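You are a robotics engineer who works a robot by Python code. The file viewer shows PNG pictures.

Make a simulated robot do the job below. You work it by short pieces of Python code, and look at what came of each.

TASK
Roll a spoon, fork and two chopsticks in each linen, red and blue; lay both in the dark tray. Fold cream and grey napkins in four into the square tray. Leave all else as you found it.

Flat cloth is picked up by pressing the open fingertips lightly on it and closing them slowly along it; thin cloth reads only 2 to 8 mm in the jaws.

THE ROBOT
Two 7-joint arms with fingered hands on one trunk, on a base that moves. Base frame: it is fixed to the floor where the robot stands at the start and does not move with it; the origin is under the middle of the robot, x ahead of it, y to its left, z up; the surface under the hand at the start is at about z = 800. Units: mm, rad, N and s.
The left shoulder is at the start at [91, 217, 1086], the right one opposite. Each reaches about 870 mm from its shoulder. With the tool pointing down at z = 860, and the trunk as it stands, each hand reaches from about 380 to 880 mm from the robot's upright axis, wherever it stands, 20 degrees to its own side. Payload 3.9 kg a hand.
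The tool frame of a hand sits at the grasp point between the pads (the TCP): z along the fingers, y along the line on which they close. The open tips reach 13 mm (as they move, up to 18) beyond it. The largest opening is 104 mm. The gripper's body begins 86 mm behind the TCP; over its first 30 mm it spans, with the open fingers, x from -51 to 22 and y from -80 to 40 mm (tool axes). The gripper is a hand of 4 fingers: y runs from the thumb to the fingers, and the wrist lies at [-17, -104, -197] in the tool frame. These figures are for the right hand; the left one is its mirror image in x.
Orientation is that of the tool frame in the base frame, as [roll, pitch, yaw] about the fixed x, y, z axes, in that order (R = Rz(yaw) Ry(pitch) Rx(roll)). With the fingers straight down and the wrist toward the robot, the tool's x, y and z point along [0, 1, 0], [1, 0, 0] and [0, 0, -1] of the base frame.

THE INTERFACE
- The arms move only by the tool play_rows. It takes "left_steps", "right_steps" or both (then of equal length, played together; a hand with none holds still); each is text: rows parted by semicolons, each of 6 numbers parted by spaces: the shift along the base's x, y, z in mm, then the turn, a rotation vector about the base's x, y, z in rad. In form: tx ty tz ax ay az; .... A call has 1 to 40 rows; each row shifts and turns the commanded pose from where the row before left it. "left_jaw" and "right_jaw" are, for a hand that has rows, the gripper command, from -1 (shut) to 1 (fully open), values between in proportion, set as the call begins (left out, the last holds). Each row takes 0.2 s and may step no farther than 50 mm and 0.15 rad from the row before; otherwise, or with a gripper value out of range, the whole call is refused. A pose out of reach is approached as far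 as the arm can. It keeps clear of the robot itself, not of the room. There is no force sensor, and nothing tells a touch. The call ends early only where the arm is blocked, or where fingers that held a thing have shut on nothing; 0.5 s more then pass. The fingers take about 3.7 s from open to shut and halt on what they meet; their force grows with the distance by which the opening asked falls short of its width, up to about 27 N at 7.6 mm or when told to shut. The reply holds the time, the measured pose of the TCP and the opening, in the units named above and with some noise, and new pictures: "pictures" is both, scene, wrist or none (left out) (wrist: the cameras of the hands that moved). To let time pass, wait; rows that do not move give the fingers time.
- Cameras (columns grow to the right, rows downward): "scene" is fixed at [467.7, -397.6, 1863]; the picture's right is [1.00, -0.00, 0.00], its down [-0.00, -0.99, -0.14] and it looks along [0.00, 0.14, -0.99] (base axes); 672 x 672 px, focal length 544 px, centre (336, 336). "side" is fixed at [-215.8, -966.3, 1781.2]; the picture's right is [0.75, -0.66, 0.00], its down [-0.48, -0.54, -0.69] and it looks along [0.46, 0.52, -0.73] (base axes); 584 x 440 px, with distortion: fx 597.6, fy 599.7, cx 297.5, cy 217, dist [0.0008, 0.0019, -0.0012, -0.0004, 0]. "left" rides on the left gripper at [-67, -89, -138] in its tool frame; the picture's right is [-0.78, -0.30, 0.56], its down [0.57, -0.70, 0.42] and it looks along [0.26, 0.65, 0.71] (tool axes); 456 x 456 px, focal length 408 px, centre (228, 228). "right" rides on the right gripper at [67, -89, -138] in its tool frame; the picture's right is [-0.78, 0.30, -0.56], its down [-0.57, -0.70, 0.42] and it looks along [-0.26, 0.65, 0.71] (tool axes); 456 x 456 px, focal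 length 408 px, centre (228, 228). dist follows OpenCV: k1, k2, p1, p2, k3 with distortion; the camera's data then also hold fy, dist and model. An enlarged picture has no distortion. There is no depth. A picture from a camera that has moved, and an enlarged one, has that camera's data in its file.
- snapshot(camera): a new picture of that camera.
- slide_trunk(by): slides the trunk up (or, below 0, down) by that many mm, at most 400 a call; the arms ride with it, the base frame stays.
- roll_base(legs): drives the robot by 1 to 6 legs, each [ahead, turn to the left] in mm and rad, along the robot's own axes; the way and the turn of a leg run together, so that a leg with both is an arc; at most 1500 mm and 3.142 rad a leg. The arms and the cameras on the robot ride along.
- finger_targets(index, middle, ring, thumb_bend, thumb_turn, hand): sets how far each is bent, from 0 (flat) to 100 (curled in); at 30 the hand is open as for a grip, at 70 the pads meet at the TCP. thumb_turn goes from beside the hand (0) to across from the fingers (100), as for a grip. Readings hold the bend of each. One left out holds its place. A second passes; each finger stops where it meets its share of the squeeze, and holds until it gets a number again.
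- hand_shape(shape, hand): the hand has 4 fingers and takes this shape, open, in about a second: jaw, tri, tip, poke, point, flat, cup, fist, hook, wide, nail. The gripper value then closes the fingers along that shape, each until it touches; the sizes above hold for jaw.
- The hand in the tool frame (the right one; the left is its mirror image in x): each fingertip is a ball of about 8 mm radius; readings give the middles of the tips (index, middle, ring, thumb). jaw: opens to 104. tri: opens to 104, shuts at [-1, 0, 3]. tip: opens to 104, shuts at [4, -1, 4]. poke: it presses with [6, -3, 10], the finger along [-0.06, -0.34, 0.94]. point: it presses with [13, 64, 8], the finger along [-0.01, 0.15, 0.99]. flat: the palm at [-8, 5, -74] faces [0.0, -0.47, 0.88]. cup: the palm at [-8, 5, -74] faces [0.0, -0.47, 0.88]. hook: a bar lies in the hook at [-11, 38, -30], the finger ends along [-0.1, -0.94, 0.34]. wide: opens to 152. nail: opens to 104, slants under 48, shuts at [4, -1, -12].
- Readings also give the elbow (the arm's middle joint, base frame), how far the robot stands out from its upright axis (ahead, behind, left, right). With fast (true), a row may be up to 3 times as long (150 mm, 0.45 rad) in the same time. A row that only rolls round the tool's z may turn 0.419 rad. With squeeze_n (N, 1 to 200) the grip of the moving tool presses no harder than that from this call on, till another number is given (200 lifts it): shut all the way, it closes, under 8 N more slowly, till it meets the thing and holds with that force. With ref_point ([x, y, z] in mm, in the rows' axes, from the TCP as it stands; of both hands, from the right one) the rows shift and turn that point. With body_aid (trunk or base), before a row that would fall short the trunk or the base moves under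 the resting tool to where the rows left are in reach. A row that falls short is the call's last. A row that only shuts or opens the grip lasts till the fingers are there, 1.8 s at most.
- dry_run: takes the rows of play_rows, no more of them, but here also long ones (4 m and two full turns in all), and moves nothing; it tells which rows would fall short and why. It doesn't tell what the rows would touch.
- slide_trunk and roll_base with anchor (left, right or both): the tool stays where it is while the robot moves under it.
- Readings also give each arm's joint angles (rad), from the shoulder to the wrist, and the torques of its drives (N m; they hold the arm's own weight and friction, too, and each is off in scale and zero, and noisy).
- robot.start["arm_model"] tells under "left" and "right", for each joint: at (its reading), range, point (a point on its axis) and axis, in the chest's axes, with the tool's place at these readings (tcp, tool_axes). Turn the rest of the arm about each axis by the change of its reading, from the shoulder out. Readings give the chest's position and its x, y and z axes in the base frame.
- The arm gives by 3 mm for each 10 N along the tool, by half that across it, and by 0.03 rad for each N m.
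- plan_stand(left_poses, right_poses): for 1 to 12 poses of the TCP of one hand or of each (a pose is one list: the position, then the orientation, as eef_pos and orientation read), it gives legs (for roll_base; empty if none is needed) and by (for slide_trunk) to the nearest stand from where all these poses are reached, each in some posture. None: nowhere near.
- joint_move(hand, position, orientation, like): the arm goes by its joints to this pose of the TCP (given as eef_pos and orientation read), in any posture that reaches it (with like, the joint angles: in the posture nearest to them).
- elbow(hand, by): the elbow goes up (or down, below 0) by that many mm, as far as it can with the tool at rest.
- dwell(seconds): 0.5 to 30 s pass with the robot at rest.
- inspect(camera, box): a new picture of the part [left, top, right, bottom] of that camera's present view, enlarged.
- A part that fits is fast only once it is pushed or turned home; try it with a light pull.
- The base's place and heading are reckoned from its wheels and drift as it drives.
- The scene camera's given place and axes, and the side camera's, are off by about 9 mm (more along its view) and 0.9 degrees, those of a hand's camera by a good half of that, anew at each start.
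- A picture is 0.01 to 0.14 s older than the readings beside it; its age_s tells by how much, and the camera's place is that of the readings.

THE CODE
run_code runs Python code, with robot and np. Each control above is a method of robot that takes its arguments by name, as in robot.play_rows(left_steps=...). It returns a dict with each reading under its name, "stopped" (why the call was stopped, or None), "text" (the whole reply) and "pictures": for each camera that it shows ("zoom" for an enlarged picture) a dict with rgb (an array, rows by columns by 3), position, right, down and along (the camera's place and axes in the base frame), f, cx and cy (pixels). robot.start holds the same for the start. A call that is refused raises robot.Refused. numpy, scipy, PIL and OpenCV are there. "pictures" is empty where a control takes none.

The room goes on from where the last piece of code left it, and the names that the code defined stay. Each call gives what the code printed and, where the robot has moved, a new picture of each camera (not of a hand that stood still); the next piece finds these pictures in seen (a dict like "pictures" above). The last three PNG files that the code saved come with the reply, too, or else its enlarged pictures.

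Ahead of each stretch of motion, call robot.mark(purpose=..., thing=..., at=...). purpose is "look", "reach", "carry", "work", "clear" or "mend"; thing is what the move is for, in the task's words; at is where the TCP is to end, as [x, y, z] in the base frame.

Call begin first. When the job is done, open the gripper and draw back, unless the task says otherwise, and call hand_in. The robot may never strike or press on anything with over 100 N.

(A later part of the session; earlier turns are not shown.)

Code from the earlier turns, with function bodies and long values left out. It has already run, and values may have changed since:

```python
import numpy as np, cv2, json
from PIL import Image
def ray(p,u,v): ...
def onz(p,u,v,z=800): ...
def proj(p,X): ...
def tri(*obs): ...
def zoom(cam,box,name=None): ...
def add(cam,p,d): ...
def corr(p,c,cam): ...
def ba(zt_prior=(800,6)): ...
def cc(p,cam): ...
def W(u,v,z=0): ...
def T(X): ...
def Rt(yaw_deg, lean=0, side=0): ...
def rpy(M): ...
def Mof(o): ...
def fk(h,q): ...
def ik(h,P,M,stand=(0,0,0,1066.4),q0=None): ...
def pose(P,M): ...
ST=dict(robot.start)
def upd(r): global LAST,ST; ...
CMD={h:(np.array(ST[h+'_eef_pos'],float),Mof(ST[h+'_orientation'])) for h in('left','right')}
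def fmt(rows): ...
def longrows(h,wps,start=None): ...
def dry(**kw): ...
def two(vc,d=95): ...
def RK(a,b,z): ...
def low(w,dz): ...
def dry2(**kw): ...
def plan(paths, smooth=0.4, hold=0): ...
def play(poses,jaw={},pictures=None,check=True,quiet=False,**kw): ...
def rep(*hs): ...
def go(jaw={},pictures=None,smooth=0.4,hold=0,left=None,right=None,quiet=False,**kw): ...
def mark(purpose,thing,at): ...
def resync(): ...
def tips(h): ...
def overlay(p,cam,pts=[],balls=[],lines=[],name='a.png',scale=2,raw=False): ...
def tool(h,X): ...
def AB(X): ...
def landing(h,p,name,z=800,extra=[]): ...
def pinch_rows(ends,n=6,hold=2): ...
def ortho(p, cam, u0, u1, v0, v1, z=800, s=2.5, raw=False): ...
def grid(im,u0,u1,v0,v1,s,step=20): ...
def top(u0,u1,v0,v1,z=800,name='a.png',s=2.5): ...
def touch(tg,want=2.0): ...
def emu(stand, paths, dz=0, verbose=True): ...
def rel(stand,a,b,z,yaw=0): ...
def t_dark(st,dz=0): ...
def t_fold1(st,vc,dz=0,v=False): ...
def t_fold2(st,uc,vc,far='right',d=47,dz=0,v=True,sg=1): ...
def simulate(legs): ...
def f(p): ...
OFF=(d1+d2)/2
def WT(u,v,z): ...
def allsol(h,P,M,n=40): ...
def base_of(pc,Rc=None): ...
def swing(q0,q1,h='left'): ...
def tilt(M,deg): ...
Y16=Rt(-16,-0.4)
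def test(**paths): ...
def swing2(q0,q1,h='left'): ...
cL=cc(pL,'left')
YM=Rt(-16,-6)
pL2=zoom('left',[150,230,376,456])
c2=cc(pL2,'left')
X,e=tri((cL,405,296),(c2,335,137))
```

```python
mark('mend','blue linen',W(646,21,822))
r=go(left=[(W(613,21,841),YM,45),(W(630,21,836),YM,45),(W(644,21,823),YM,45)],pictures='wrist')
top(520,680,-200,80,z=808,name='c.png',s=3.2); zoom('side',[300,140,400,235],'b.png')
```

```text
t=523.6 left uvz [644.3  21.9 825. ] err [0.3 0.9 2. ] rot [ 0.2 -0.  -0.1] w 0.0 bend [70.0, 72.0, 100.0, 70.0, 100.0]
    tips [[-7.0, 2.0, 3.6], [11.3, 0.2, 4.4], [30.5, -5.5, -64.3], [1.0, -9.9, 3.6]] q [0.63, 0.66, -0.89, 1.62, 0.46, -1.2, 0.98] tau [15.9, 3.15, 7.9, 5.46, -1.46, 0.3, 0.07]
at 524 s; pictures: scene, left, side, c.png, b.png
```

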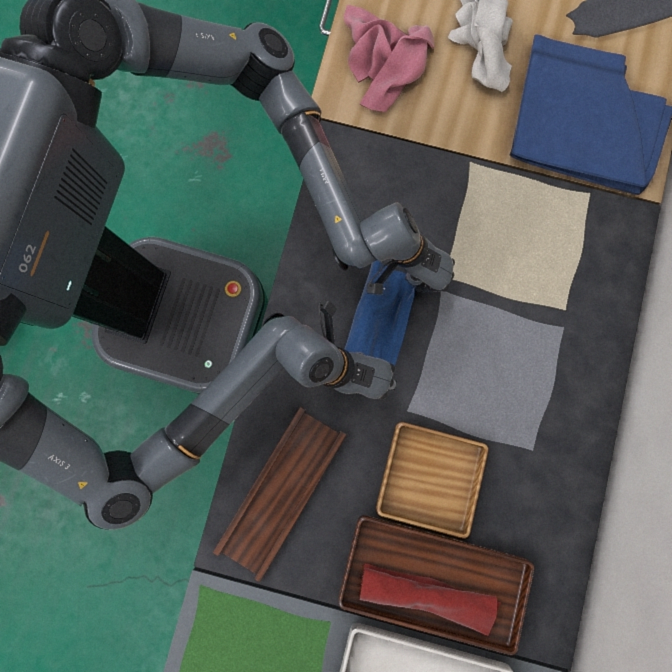

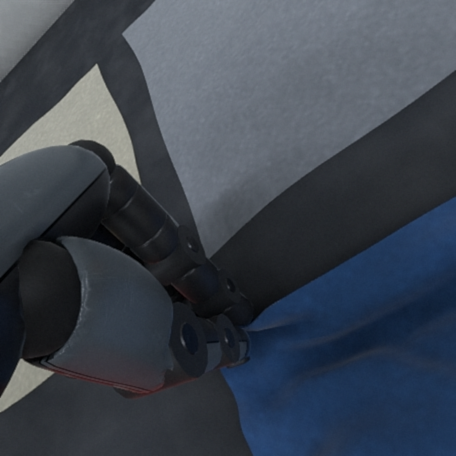

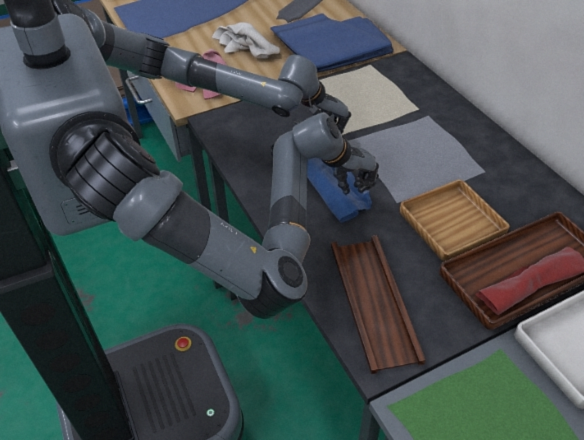

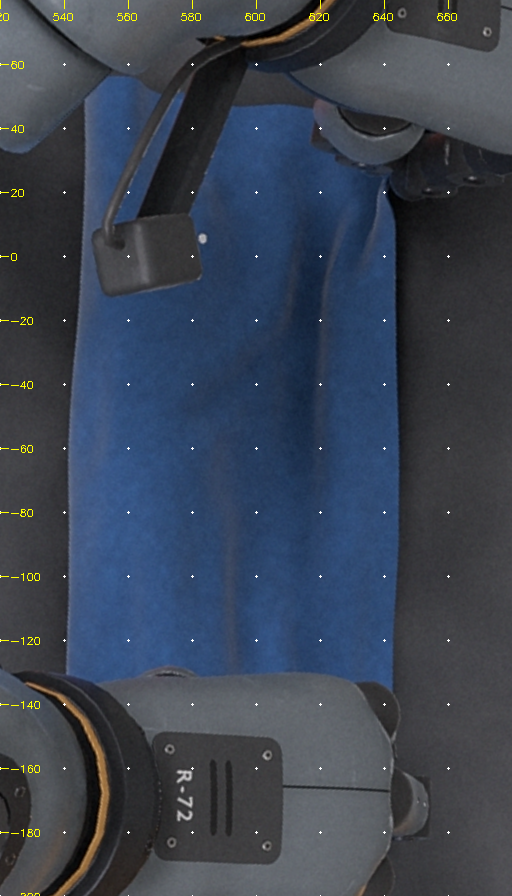

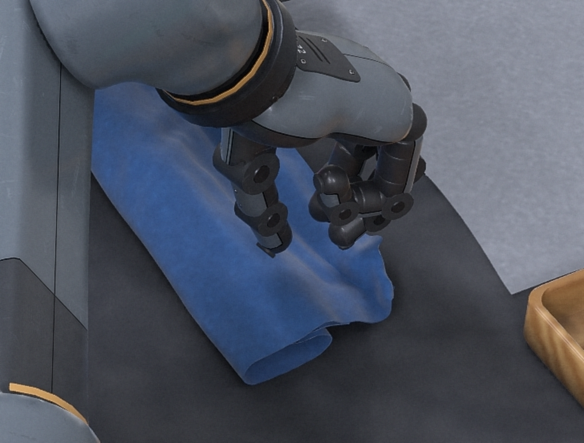

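```python
mark('clear','blue linen',W(600,150,900))
r=go(left=[(W(647,21,822),YM,-0.5),(W(664,22,822),YM,35),(W(668,40,850),Y16,120),(W(600,150,900),Y16,220)],jaw={'left':36},quiet=True)
import linecache
ks=sorted([k for k in linecache.cache if k.startswith('code')],key=lambda k:int(k[4:]))
print(ks)
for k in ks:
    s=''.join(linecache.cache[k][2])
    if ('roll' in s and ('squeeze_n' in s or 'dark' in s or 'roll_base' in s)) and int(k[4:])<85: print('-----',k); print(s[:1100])
top(520,680,-230,80,z=810,name='c.png',s=3.2)
```

```text
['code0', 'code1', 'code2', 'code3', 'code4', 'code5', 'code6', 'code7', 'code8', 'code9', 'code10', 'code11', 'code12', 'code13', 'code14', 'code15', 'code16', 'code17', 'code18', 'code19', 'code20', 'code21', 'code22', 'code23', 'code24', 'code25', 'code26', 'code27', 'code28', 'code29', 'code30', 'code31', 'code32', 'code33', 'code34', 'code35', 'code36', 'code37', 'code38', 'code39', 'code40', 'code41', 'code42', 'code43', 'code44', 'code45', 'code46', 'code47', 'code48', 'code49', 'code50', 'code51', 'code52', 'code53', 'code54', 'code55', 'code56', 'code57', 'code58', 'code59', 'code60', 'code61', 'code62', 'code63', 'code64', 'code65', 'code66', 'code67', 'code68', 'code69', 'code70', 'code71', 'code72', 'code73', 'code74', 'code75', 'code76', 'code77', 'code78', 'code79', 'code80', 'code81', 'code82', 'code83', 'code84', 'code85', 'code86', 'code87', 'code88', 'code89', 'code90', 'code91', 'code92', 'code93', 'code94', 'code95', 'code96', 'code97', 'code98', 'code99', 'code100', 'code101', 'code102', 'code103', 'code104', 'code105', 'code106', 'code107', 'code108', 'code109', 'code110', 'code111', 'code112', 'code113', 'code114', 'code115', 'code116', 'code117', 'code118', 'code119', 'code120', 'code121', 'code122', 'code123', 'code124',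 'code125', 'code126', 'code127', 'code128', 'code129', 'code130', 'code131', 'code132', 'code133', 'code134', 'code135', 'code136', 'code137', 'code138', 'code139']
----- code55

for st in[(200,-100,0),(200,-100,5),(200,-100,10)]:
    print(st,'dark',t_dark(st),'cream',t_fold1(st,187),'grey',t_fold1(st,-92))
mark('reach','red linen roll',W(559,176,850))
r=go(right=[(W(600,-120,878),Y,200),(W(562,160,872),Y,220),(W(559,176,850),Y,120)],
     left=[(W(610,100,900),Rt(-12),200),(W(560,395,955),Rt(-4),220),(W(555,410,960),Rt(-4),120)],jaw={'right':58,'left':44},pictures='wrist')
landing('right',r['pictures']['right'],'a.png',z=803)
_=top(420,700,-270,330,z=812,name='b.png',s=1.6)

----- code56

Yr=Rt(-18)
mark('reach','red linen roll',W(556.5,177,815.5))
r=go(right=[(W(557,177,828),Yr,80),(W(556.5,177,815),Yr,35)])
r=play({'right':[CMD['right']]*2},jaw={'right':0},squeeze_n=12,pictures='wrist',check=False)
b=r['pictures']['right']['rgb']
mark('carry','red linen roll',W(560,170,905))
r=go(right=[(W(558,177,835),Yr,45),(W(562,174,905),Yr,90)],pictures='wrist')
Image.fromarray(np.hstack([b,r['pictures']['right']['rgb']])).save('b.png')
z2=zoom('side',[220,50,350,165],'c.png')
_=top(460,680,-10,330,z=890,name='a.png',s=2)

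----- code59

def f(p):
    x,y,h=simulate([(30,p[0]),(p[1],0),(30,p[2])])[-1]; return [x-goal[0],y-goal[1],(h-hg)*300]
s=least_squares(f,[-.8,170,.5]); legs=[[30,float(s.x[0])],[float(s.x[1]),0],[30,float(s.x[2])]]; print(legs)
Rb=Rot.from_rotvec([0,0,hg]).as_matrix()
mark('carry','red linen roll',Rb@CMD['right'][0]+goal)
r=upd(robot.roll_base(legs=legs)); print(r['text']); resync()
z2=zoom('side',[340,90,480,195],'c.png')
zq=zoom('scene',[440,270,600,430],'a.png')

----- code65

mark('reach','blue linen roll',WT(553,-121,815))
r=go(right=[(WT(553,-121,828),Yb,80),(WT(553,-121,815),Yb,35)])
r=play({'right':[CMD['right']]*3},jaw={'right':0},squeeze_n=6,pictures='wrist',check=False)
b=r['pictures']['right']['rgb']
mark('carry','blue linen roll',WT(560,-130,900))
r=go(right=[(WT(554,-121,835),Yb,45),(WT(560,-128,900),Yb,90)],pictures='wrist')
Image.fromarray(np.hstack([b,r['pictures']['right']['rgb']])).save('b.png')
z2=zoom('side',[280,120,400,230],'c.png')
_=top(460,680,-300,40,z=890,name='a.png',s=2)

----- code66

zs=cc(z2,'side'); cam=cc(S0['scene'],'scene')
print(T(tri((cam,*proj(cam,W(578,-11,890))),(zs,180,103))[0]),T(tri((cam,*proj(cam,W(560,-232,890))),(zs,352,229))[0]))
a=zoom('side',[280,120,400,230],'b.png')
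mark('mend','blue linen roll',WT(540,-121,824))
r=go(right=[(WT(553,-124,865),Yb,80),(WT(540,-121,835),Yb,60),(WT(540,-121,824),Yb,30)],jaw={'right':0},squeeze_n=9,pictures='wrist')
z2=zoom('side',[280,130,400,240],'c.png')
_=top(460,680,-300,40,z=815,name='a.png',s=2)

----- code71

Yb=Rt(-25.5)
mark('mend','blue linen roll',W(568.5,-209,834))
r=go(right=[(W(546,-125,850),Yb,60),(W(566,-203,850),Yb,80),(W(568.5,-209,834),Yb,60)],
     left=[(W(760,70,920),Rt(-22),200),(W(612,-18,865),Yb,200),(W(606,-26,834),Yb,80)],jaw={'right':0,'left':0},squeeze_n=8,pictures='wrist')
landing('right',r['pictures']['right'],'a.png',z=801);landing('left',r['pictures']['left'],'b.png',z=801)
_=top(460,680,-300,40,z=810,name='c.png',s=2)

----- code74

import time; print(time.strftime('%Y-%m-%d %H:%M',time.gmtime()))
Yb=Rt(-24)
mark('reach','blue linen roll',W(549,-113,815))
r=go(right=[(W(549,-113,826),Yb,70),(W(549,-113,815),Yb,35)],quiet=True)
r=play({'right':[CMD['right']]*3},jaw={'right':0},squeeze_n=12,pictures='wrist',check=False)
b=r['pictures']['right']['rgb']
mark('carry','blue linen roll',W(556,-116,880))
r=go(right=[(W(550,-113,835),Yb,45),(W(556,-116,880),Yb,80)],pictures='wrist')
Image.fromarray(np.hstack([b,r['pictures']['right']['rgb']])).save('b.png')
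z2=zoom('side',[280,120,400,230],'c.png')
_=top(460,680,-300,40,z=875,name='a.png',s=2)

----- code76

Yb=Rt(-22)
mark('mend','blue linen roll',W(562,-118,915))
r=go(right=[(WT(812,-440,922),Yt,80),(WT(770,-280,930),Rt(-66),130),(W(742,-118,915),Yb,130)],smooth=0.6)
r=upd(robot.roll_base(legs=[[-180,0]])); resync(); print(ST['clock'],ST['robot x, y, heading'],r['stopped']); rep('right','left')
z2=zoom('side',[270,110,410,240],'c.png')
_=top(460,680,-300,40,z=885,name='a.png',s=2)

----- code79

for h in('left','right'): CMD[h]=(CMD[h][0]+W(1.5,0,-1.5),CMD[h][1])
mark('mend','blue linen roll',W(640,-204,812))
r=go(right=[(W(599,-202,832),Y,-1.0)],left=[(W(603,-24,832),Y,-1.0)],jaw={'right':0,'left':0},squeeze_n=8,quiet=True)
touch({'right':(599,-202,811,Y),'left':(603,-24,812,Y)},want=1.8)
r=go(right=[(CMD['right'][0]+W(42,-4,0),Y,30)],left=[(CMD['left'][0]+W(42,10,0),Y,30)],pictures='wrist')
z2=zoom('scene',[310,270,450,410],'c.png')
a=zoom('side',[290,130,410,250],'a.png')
at 528 s; pictures: scene, left, side, c.png
```

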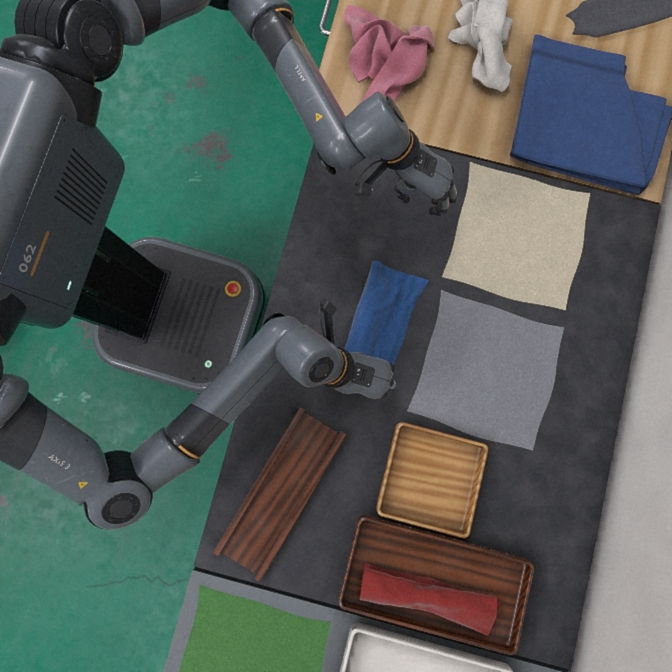

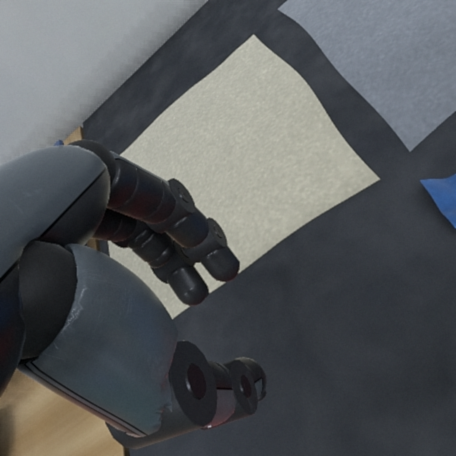

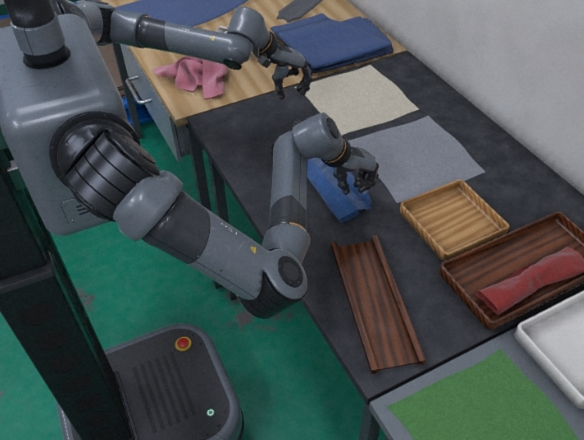

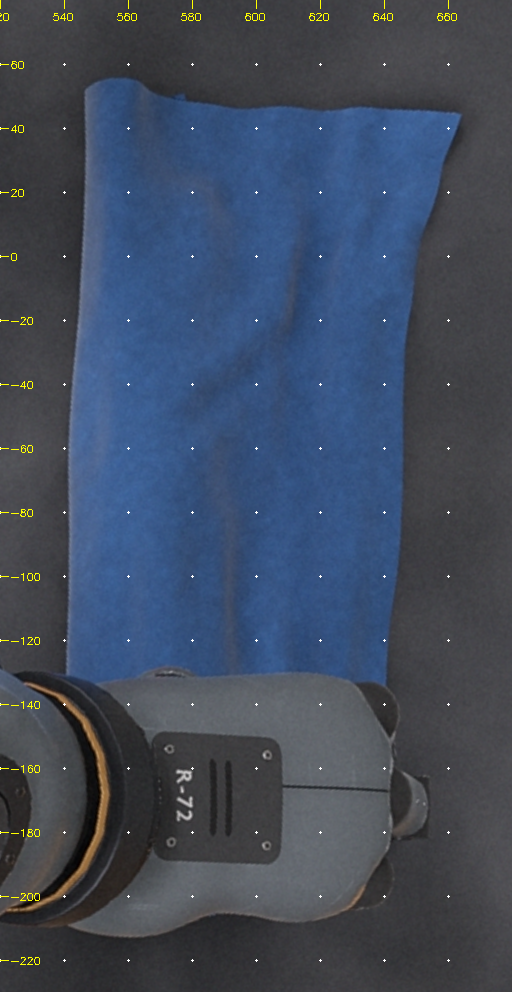

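```python
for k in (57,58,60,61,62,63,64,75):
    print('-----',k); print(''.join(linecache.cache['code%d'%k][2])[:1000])
print(OFF,ST['robot x, y, heading'])
top(620,1010,-610,-380,z=812,name='a.png',s=2.5)
```

```text
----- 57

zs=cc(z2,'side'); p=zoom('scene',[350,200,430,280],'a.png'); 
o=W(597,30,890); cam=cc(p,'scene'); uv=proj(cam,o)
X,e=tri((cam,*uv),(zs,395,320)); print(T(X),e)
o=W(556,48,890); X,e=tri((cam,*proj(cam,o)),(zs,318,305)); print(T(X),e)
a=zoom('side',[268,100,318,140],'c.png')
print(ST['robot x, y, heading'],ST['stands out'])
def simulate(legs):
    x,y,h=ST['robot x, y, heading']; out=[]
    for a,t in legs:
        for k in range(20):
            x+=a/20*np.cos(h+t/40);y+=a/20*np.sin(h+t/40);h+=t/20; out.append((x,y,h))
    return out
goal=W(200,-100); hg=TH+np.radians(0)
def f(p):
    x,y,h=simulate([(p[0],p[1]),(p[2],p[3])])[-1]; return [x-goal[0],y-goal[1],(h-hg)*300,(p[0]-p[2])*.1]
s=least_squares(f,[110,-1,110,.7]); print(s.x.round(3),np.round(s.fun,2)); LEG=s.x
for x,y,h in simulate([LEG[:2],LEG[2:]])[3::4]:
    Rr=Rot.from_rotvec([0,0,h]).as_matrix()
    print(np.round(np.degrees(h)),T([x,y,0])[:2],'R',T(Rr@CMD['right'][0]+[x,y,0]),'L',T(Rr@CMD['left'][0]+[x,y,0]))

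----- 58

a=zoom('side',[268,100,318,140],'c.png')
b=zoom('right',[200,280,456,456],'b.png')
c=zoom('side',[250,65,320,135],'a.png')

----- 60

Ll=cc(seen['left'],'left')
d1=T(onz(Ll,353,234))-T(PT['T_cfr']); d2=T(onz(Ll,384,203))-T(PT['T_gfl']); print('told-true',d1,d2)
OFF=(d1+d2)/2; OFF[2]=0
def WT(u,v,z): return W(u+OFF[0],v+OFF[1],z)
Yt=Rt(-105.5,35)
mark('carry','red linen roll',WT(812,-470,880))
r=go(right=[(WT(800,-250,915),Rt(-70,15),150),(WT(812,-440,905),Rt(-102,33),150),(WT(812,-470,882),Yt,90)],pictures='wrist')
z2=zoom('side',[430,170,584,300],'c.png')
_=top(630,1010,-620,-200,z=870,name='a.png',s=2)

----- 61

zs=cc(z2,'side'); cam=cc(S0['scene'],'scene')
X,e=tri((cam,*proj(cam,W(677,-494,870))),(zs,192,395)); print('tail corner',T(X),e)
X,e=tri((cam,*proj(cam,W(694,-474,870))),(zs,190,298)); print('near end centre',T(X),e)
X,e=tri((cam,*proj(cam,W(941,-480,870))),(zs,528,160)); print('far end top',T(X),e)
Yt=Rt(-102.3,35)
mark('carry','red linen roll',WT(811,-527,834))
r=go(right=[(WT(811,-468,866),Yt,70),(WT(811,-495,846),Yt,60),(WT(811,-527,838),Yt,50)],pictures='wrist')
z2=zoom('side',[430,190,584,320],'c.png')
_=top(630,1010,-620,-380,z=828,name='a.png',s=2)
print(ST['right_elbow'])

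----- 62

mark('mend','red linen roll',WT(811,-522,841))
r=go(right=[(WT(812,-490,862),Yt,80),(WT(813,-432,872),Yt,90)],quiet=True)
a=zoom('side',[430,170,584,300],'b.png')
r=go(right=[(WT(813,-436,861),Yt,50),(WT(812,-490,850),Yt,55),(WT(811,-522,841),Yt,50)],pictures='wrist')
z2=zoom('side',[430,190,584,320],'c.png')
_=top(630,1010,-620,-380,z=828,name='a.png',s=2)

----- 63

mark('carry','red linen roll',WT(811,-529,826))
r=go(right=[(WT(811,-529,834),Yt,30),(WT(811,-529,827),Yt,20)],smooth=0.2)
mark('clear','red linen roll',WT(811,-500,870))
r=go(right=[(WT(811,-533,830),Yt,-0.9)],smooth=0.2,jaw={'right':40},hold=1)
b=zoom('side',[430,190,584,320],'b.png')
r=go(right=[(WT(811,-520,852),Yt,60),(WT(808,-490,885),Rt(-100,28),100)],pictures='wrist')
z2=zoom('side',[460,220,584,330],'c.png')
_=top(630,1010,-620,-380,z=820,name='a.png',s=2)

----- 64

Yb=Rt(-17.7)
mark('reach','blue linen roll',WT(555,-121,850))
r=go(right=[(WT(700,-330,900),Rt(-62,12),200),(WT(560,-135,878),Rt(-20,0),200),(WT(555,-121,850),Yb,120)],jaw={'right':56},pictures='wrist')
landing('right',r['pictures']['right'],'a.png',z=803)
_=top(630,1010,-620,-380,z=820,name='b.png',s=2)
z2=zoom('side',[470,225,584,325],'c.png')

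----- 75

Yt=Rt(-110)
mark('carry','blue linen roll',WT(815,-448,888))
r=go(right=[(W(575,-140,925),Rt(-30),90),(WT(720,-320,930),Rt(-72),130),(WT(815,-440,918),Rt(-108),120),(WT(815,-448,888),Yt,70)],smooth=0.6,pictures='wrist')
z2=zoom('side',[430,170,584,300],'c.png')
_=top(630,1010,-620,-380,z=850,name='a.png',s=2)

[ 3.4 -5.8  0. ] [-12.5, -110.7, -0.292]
at 528 s; pictures: a.png
```

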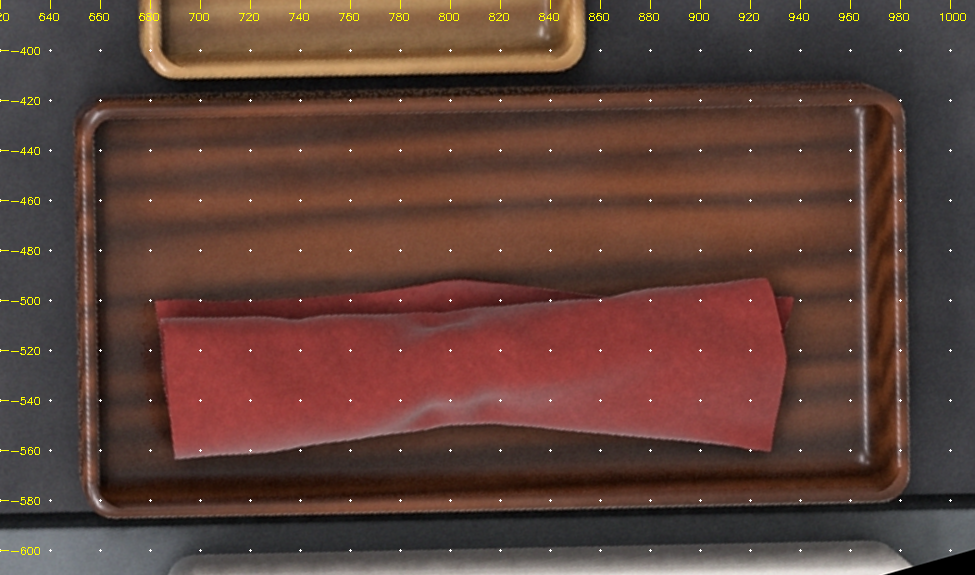

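```python
Yb=Rt(-17,0.8)
mark('reach','blue linen roll',W(566,-88,850))
r=upd(robot.roll_base(legs=[[180,0]],anchor='right')); print(r['stopped'],ST['robot x, y, heading'],T(list(ST['robot x, y, heading'][:2])+[0])); resync(); rep('left','right')
r=go(right=[(W(566,-88,850),Yb,-1.3)],jaw={'right':58},pictures='wrist')
landing('right',r['pictures']['right'],'a.png',z=803)
im,_,_=ortho(r['pictures']['right'],'right',500,680,-150,70,803,3); Image.fromarray(grid(im,500,680,-150,70,3)).save('b.png')
top(500,680,-230,80,z=803,name='c.png',s=3)
```

```text
None [157.6, -161.5, -0.296] [ 196.  -111.8    0. ]
t=531.8 left uvz [781.2 146.9 902.2] err [0. 0. 0.] rot [0. 0. 0.] w 37.2 bend [56.0, 56.0, 95.0, 56.0, 100.0]
    tips [[-9.0, 25.7, 4.5], [10.4, 25.9, 4.1], [30.0, -7.1, -53.9], [-0.5, -26.1, 3.7]] q [0.37, 1.1, -0.64, 2.02, 0.59, -1.12, 0.92] tau [12.4, 7.5, 9.48, 3.99, -1.47, 0.37, 0.04]
t=531.8 right uvz [ 594.9 -166.8  850.8] err [0. 0. 0.] rot [0. 0. 0.] w 15.2 bend [64.0, 64.0, 95.0, 65.0, 100.0]
    tips [[8.3, 16.3, 4.1], [-11.0, 16.9, 3.6], [-30.4, -6.5, -54.2], [0.4, -16.0, 2.7]] q [0.3, 0.72, -1.17, 2.3, -0.09, -1.55, 1.34] tau [7.71, 1.12, 4.82, 6.42, -1.36, 0.16, 0.15]
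t=533.8 right uvz [566.4 -87.6 850.4] err [0.4 0.4 0.4] rot [ 0.1  0.1 -0. ] w 58.0 bend [48.0, 48.0, 95.0, 48.0, 100.0]
    tips [[10.5, 36.6, 4.1], [-11.1, 36.4, 4.5], [-30.4, -6.5, -54.2], [0.2, -38.7, 3.0]] q [0.35, 0.45, -1.32, 2.18, -0.21, -1.71, 1.41] tau [7.66, -2.13, 4.06, 6.73, -1.47, 0.06, 0.11]
right tips uvz [[603.2075300520028, -77.71434895612705, 846.7822112784094], [602.6337043907865, -99.30675707043827, 846.3365253625926], [527.7305423300891, -86.6919396351345, 846.9133220189873]]
at 534 s; pictures: scene, right, left, side, a.png, b.png, c.png
```

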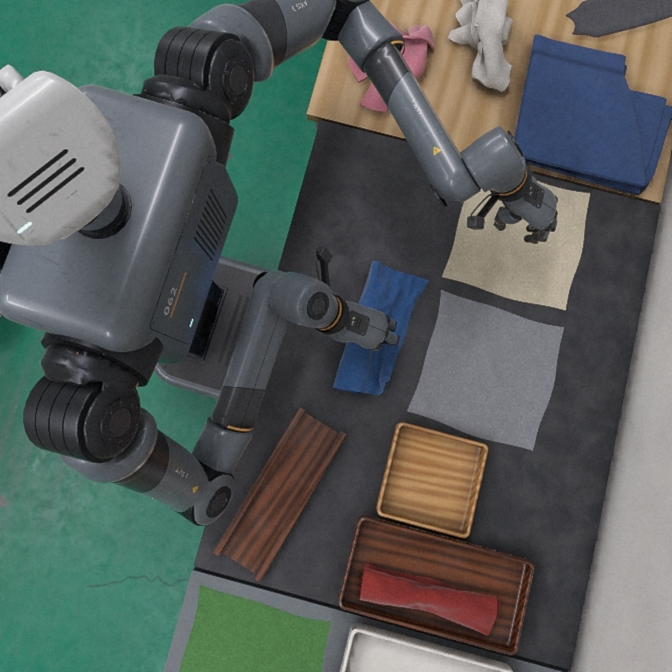

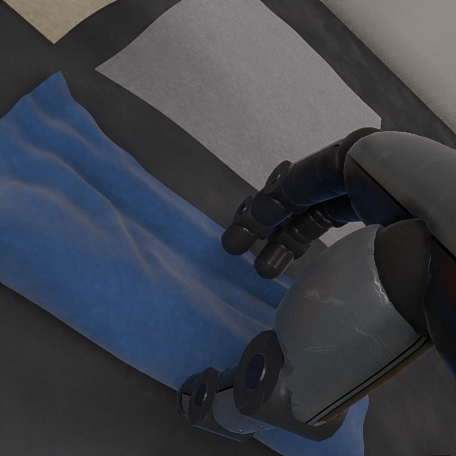

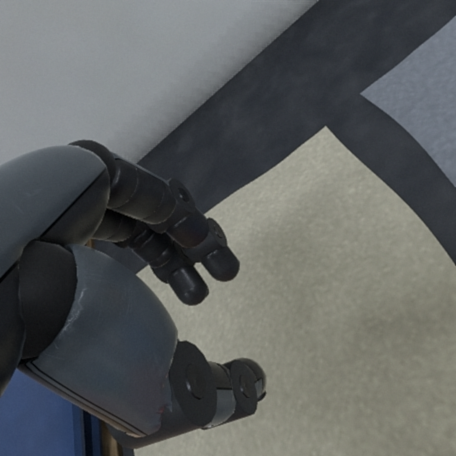

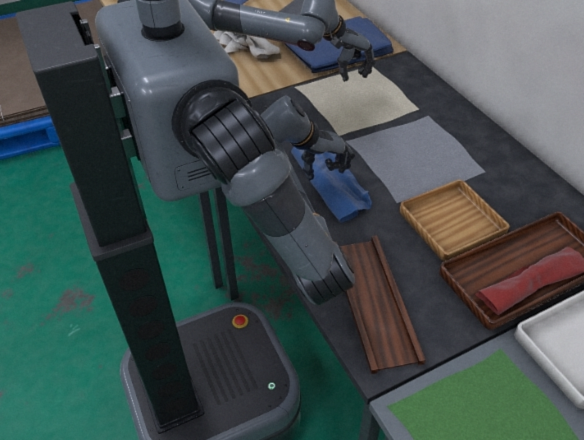

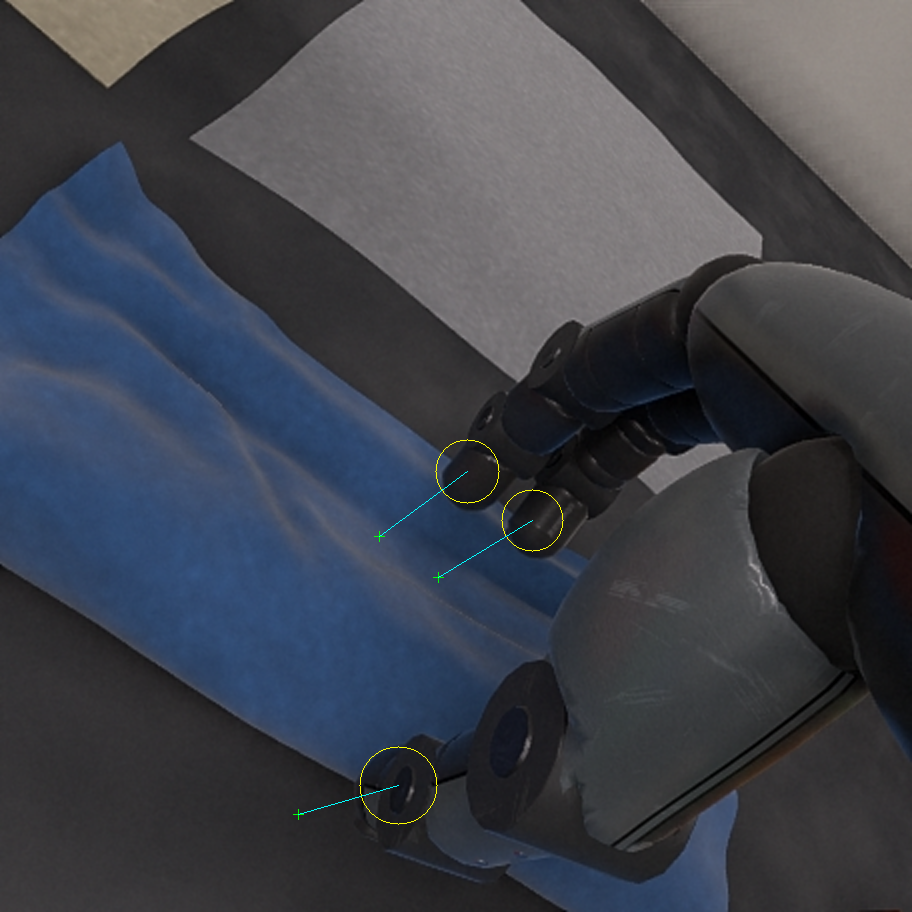

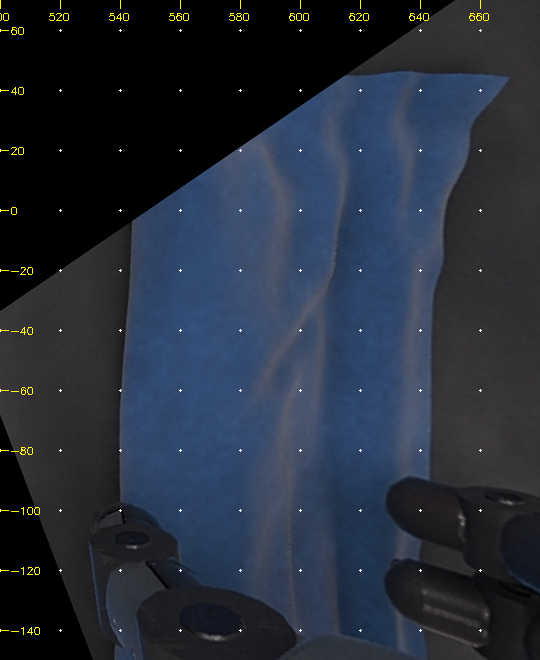

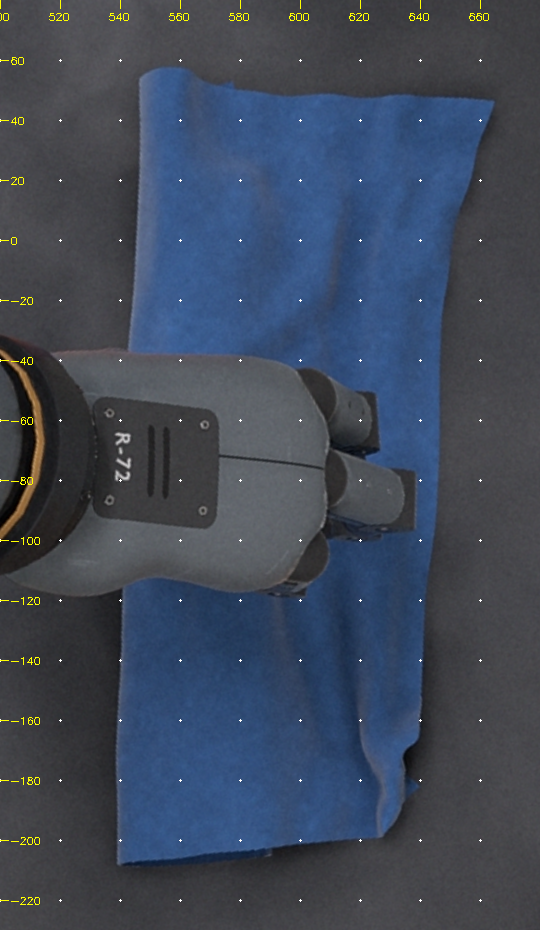

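```python
for lean in (0,8,15,22):
    Yt=Rt(-105,lean)
    print(lean,end=' ')
    dry2(right=[(W(565,-86,812),Yb),(W(575,-110,905),Rt(-24)),(W(720,-280,918),Rt(-70,lean/2)),(W(807,-368,900),Yt),(W(807,-378,866),Yt),(W(807,-443,857),Yt),(W(807,-478,846),Yt),(W(807,-472,826),Yt),(W(807,-450,890),Yt)])
# rim height of the dark tray
pS=zoom('side',[435,235,500,300],'a.png'); pT=zoom('scene',[335,505,395,565],'b.png')
```

```text
0 every row is in reach
8 every row is in reach
15 every row is in reach
22 every row is in reach
at 534 s; pictures: scene, side, a.png, b.png
```

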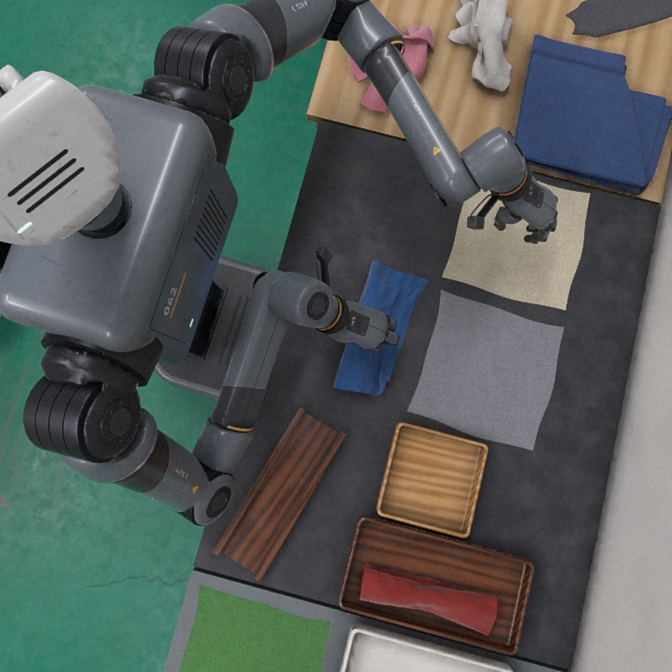

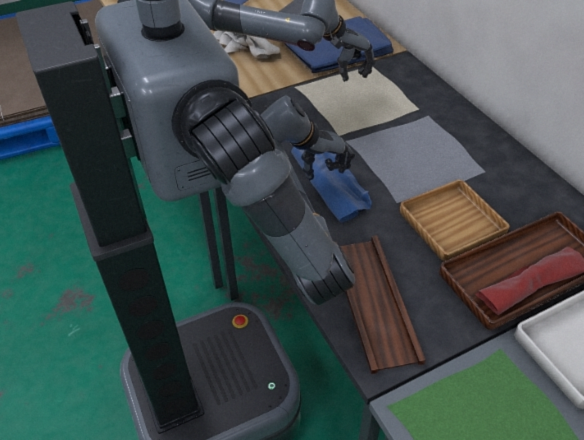

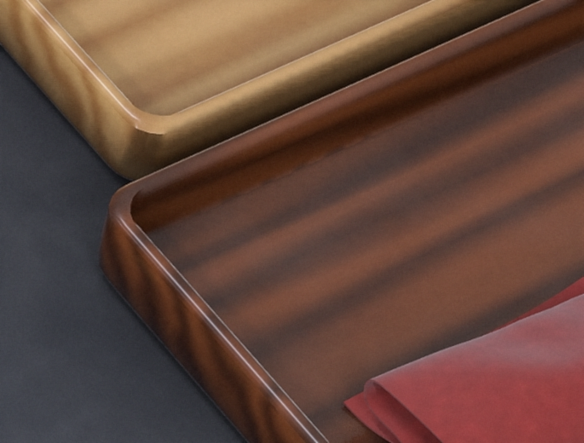

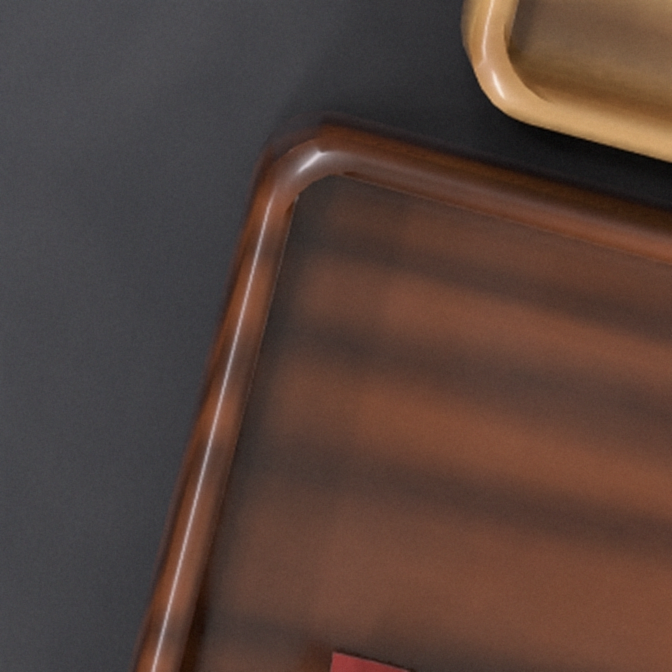

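```python
cS,cT=cc(pS,'side'),cc(pT,'scene')
X,e=tri((cS,122,200),(cT,305,162)); print('dark rim',T(X),e)
X,e=tri((cS,152,122),(cT,497,92)); print('sq rim',T(X),e)
mark('reach','blue linen roll',W(565,-86,812))
r=go(right=[(W(565,-86,826),Yb,80),(W(565,-86,812.3),Yb,30)])
r=play({'right':[CMD['right']]*2},jaw={'right':0},squeeze_n=12,pictures='wrist',check=False)
b=r['pictures']['right']['rgb']
mark('carry','blue linen roll',W(575,-100,900))
r=go(right=[(W(566,-86,832),Yb,45),(W(575,-100,900),Rt(-22,0.8),90)],pictures='wrist')
Image.fromarray(np.hstack([b,r['pictures']['right']['rgb']])).save('b.png')
z2=zoom('side',[290,100,410,220],'c.png')
_=top(480,700,-270,70,z=890,name='a.png',s=2)
```

```text
dark rim [ 655.7 -424.3  828.7] [0.3, 0.3]
sq rim [ 682.  -404.6  829.7] [0.6, 0.6]
t=535.2 right uvz [565.3 -85.8 813.1] err [0.3 0.2 0.8] rot [ 0.2  0.1 -0. ] w 58.0 bend [48.0, 48.0, 95.0, 48.0, 100.0]
    tips [[10.5, 36.6, 4.1], [-11.1, 36.4, 4.5], [-30.4, -6.5, -54.2], [0.2, -38.7, 3.0]] q [0.32, 0.46, -1.35, 2.09, -0.25, -1.61, 1.45] tau [5.93, -1.69, 3.62, 5.52, -1.03, 0.12, 0.07]
t=537.9 right uvz [565.1 -86.  812.9] err [0.1 0.  0.6] rot [ 0.2  0.2 -0. ] w 15.6 bend [70.0, 70.0, 100.0, 62.0, 100.0]
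    tips [[8.6, 8.5, 3.2], [-11.5, 9.5, 2.5], [-30.4, -6.9, -61.6], [1.2, -14.1, 1.0]] q [0.32, 0.46, -1.35, 2.09, -0.25, -1.61, 1.45] tau [6.39, -1.27, 3.64, 6.1, -1.18, 0.07, 0.09]
t=540.5 right uvz [ 574.9 -100.3  899.5] err [-0.1 -0.3 -0.5] rot [0.  0.1 0.1] w 6.4 bend [70.0, 70.0, 100.0, 64.0, 100.0]
    tips [[6.9, 6.3, 3.3], [-10.6, 6.7, 2.8], [-30.3, -5.1, -64.5], [-0.1, -14.1, 2.2]] q [0.37, 0.4, -1.23, 2.26, -0.19, -1.88, 1.38] tau [7.23, -2.19, 3.92, 6.32, -1.4, 0.1, 0.12]
at 542 s; pictures: scene, right, side, b.png, c.png, a.png
```

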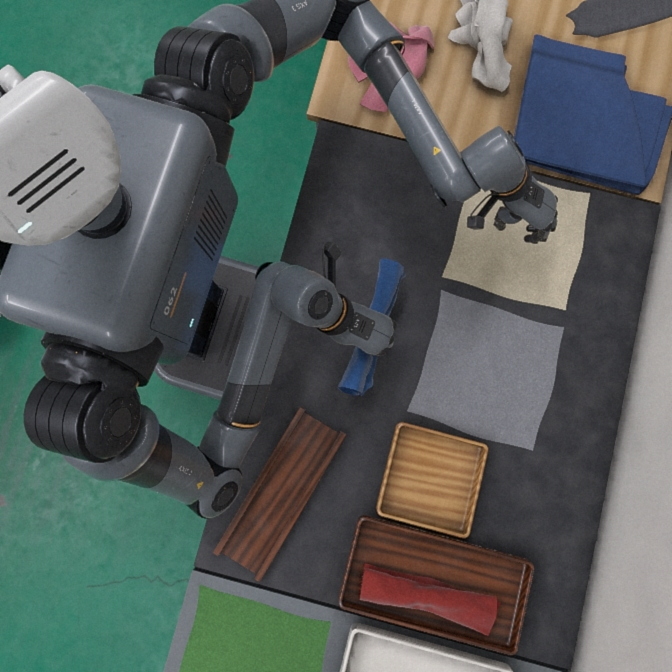

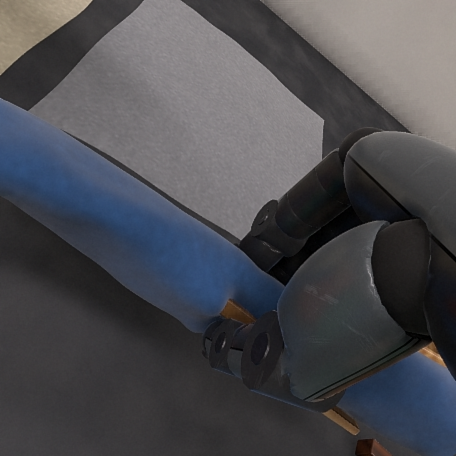

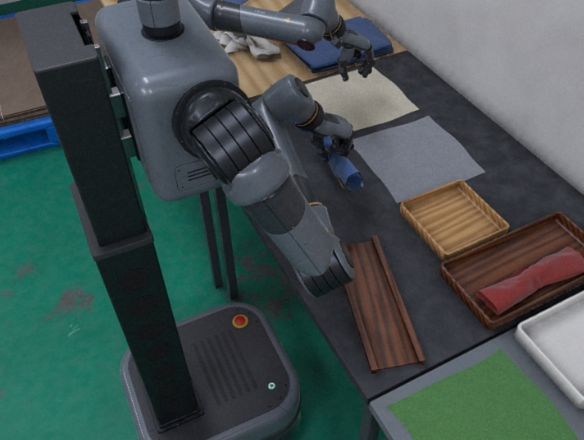

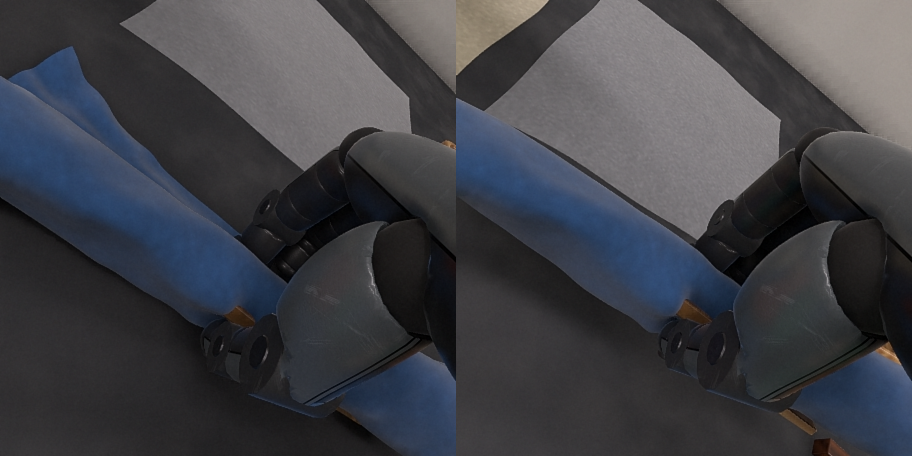

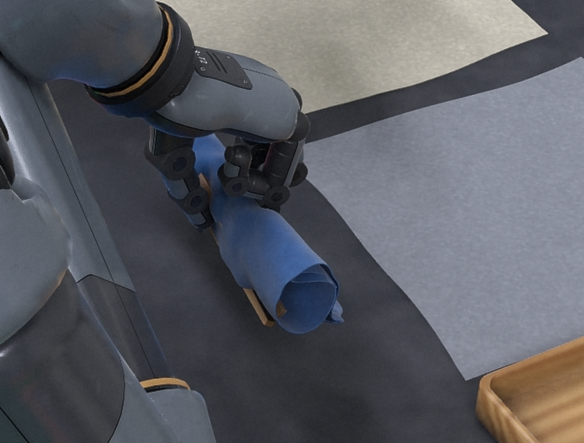

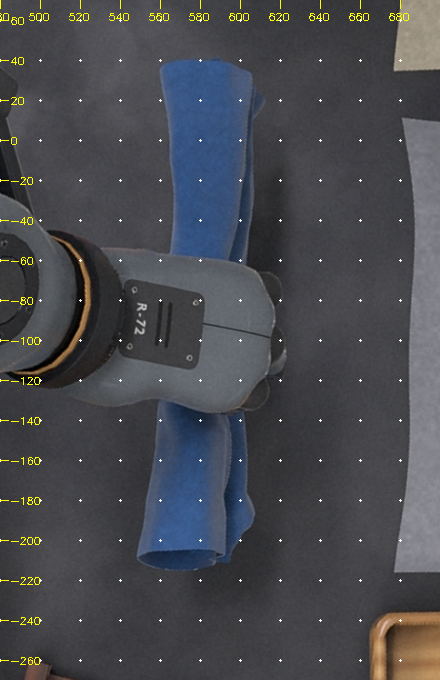

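```python
pR=zoom('right',[170,230,400,456],'a.png'); pS=zoom('side',[315,140,375,200],'b.png'); rep('right')
```

```text
t=540.5 right uvz [ 574.9 -100.3  899.5] err [-0.1 -0.3 -0.5] rot [0.  0.1 0.1] w 6.4 bend [70.0, 70.0, 100.0, 64.0, 100.0]
    tips [[6.9, 6.3, 3.3], [-10.6, 6.7, 2.8], [-30.3, -5.1, -64.5], [-0.1, -14.1, 2.2]] q [0.37, 0.4, -1.23, 2.26, -0.19, -1.88, 1.38] tau [7.23, -2.19, 3.92, 6.32, -1.4, 0.1, 0.12]
at 544 s; pictures: a.png, b.png
```

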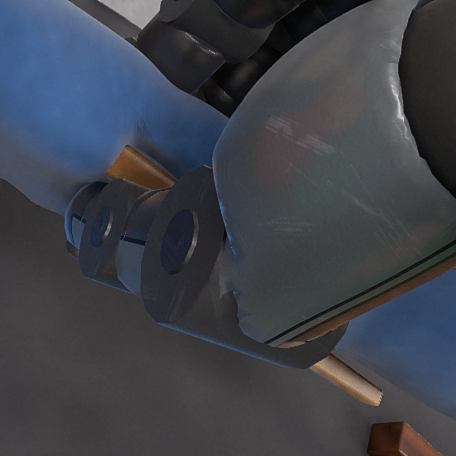

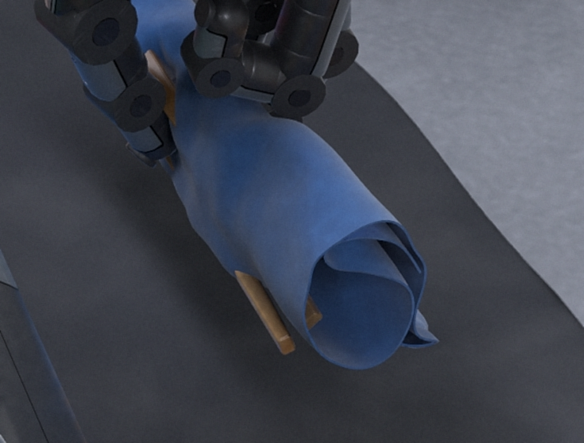

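```python
mark('mend','blue linen roll',W(585,-86,817))
r=go(right=[(W(628,-88,872),Yb,110),(W(622,-86,852),Yb,70),(W(600,-86,830),Yb,60),(W(585,-86,817),Yb,40)],quiet=True)
r=go(right=[(W(585,-86,817),Yb,-1.5),(W(585,-90,850),Yb,80),(W(600,-150,885),Y16,150)],jaw={'right':52},pictures='wrist')
top(500,700,-230,80,z=810,name='a.png',s=3); zoom('side',[295,140,395,235],'b.png')
```

```text
t=551.1 right uvz [ 600.8 -150.4  884.9] err [ 0.8 -0.4 -0.1] rot [-0.1 -0.2 -0.1] w 51.2 bend [50.0, 50.0, 95.0, 51.0, 100.0]
    tips [[10.0, 33.8, 4.0], [-10.7, 33.9, 3.8], [-30.1, -7.5, -54.0], [0.0, -35.2, 2.4]] q [0.33, 0.62, -1.12, 2.33, -0.06, -1.67, 1.28] tau [8.16, -0.16, 4.31, 6.16, -1.45, 0.15, 0.14]
at 551 s; pictures: scene, right, side, a.png, b.png
```

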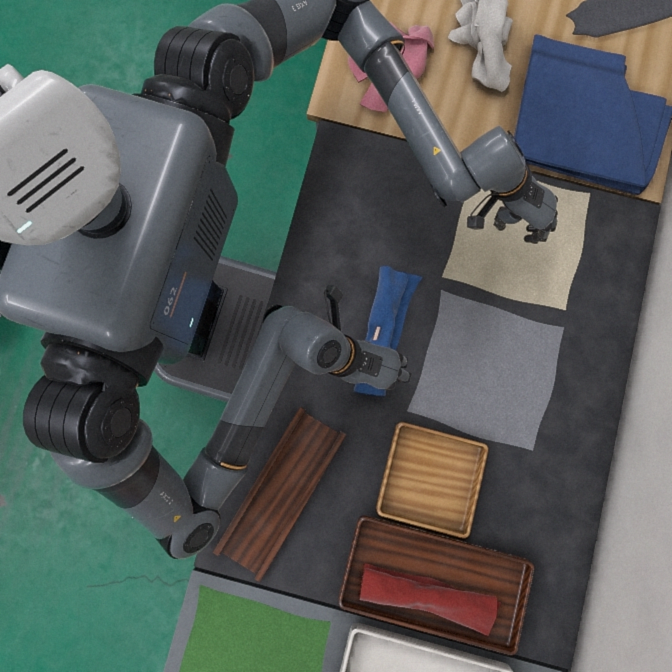

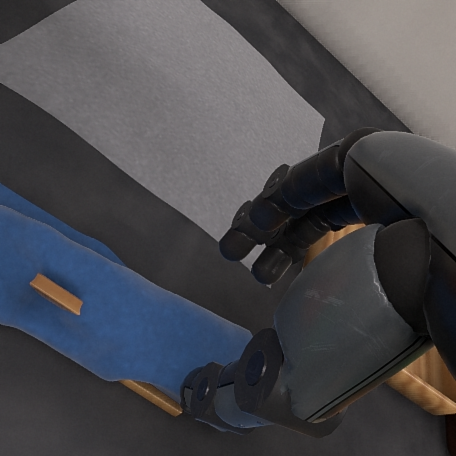

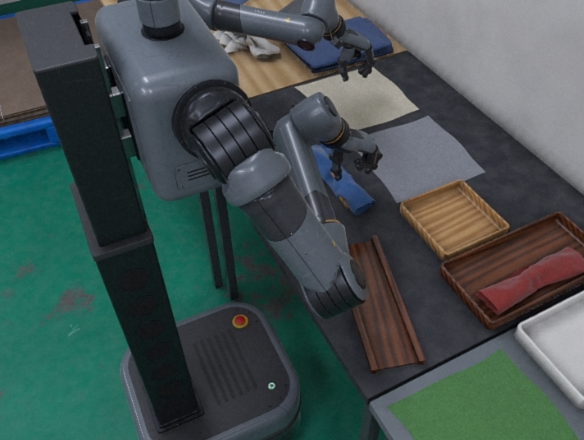

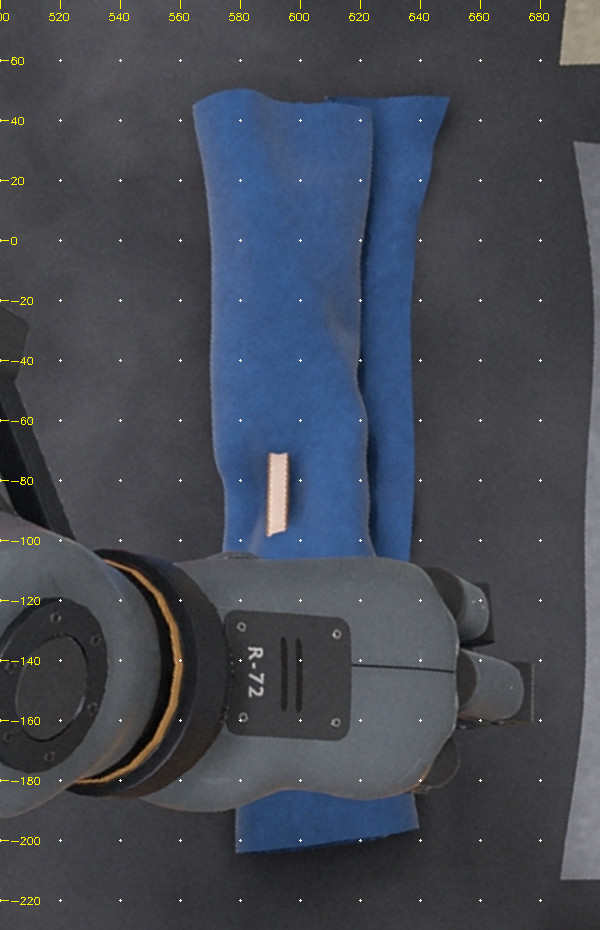

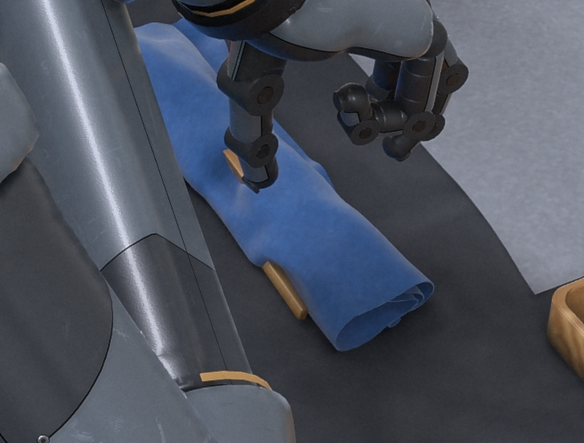

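```python
mark('mend','blue linen',W(421,-147,885))
r=upd(robot.roll_base(legs=[[-180,0]])); print(r['stopped'],ST['robot x, y, heading'],T(list(ST['robot x, y, heading'][:2])+[0])); resync(); rep('left','right')
top(520,690,-230,80,z=808,name='a.png',s=3.2); zoom('side',[300,140,395,235],'b.png')
```

```text
None [-7.4, -104.7, -0.296] [  21.7 -102.7    0. ]
t=553.2 left uvz [605.6 147.2 901.2] err [0. 0. 0.] rot [0. 0. 0.] w 37.2 bend [56.0, 56.0, 95.0, 56.0, 100.0]
    tips [[-9.0, 25.7, 4.5], [10.4, 25.9, 4.1], [30.0, -7.1, -53.9], [-0.5, -26.1, 3.7]] q [0.37, 1.1, -0.64, 2.02, 0.59, -1.12, 0.92] tau [12.36, 7.08, 9.42, 3.74, -1.38, 0.31, -0.03]
t=553.2 right uvz [ 423.2 -148.6  884.6] err [0. 0. 0.] rot [0. 0. 0.] w 51.2 bend [50.0, 50.0, 95.0, 51.0, 100.0]
    tips [[10.0, 33.8, 4.0], [-10.7, 33.9, 3.8], [-30.1, -7.5, -54.0], [0.0, -35.2, 2.4]] q [0.33, 0.62, -1.12, 2.33, -0.06, -1.67, 1.28] tau [7.86, 0.36, 4.95, 6.41, -1.32, 0.1, 0.11]
at 553 s; pictures: scene, right, left, side, a.png, b.png
```

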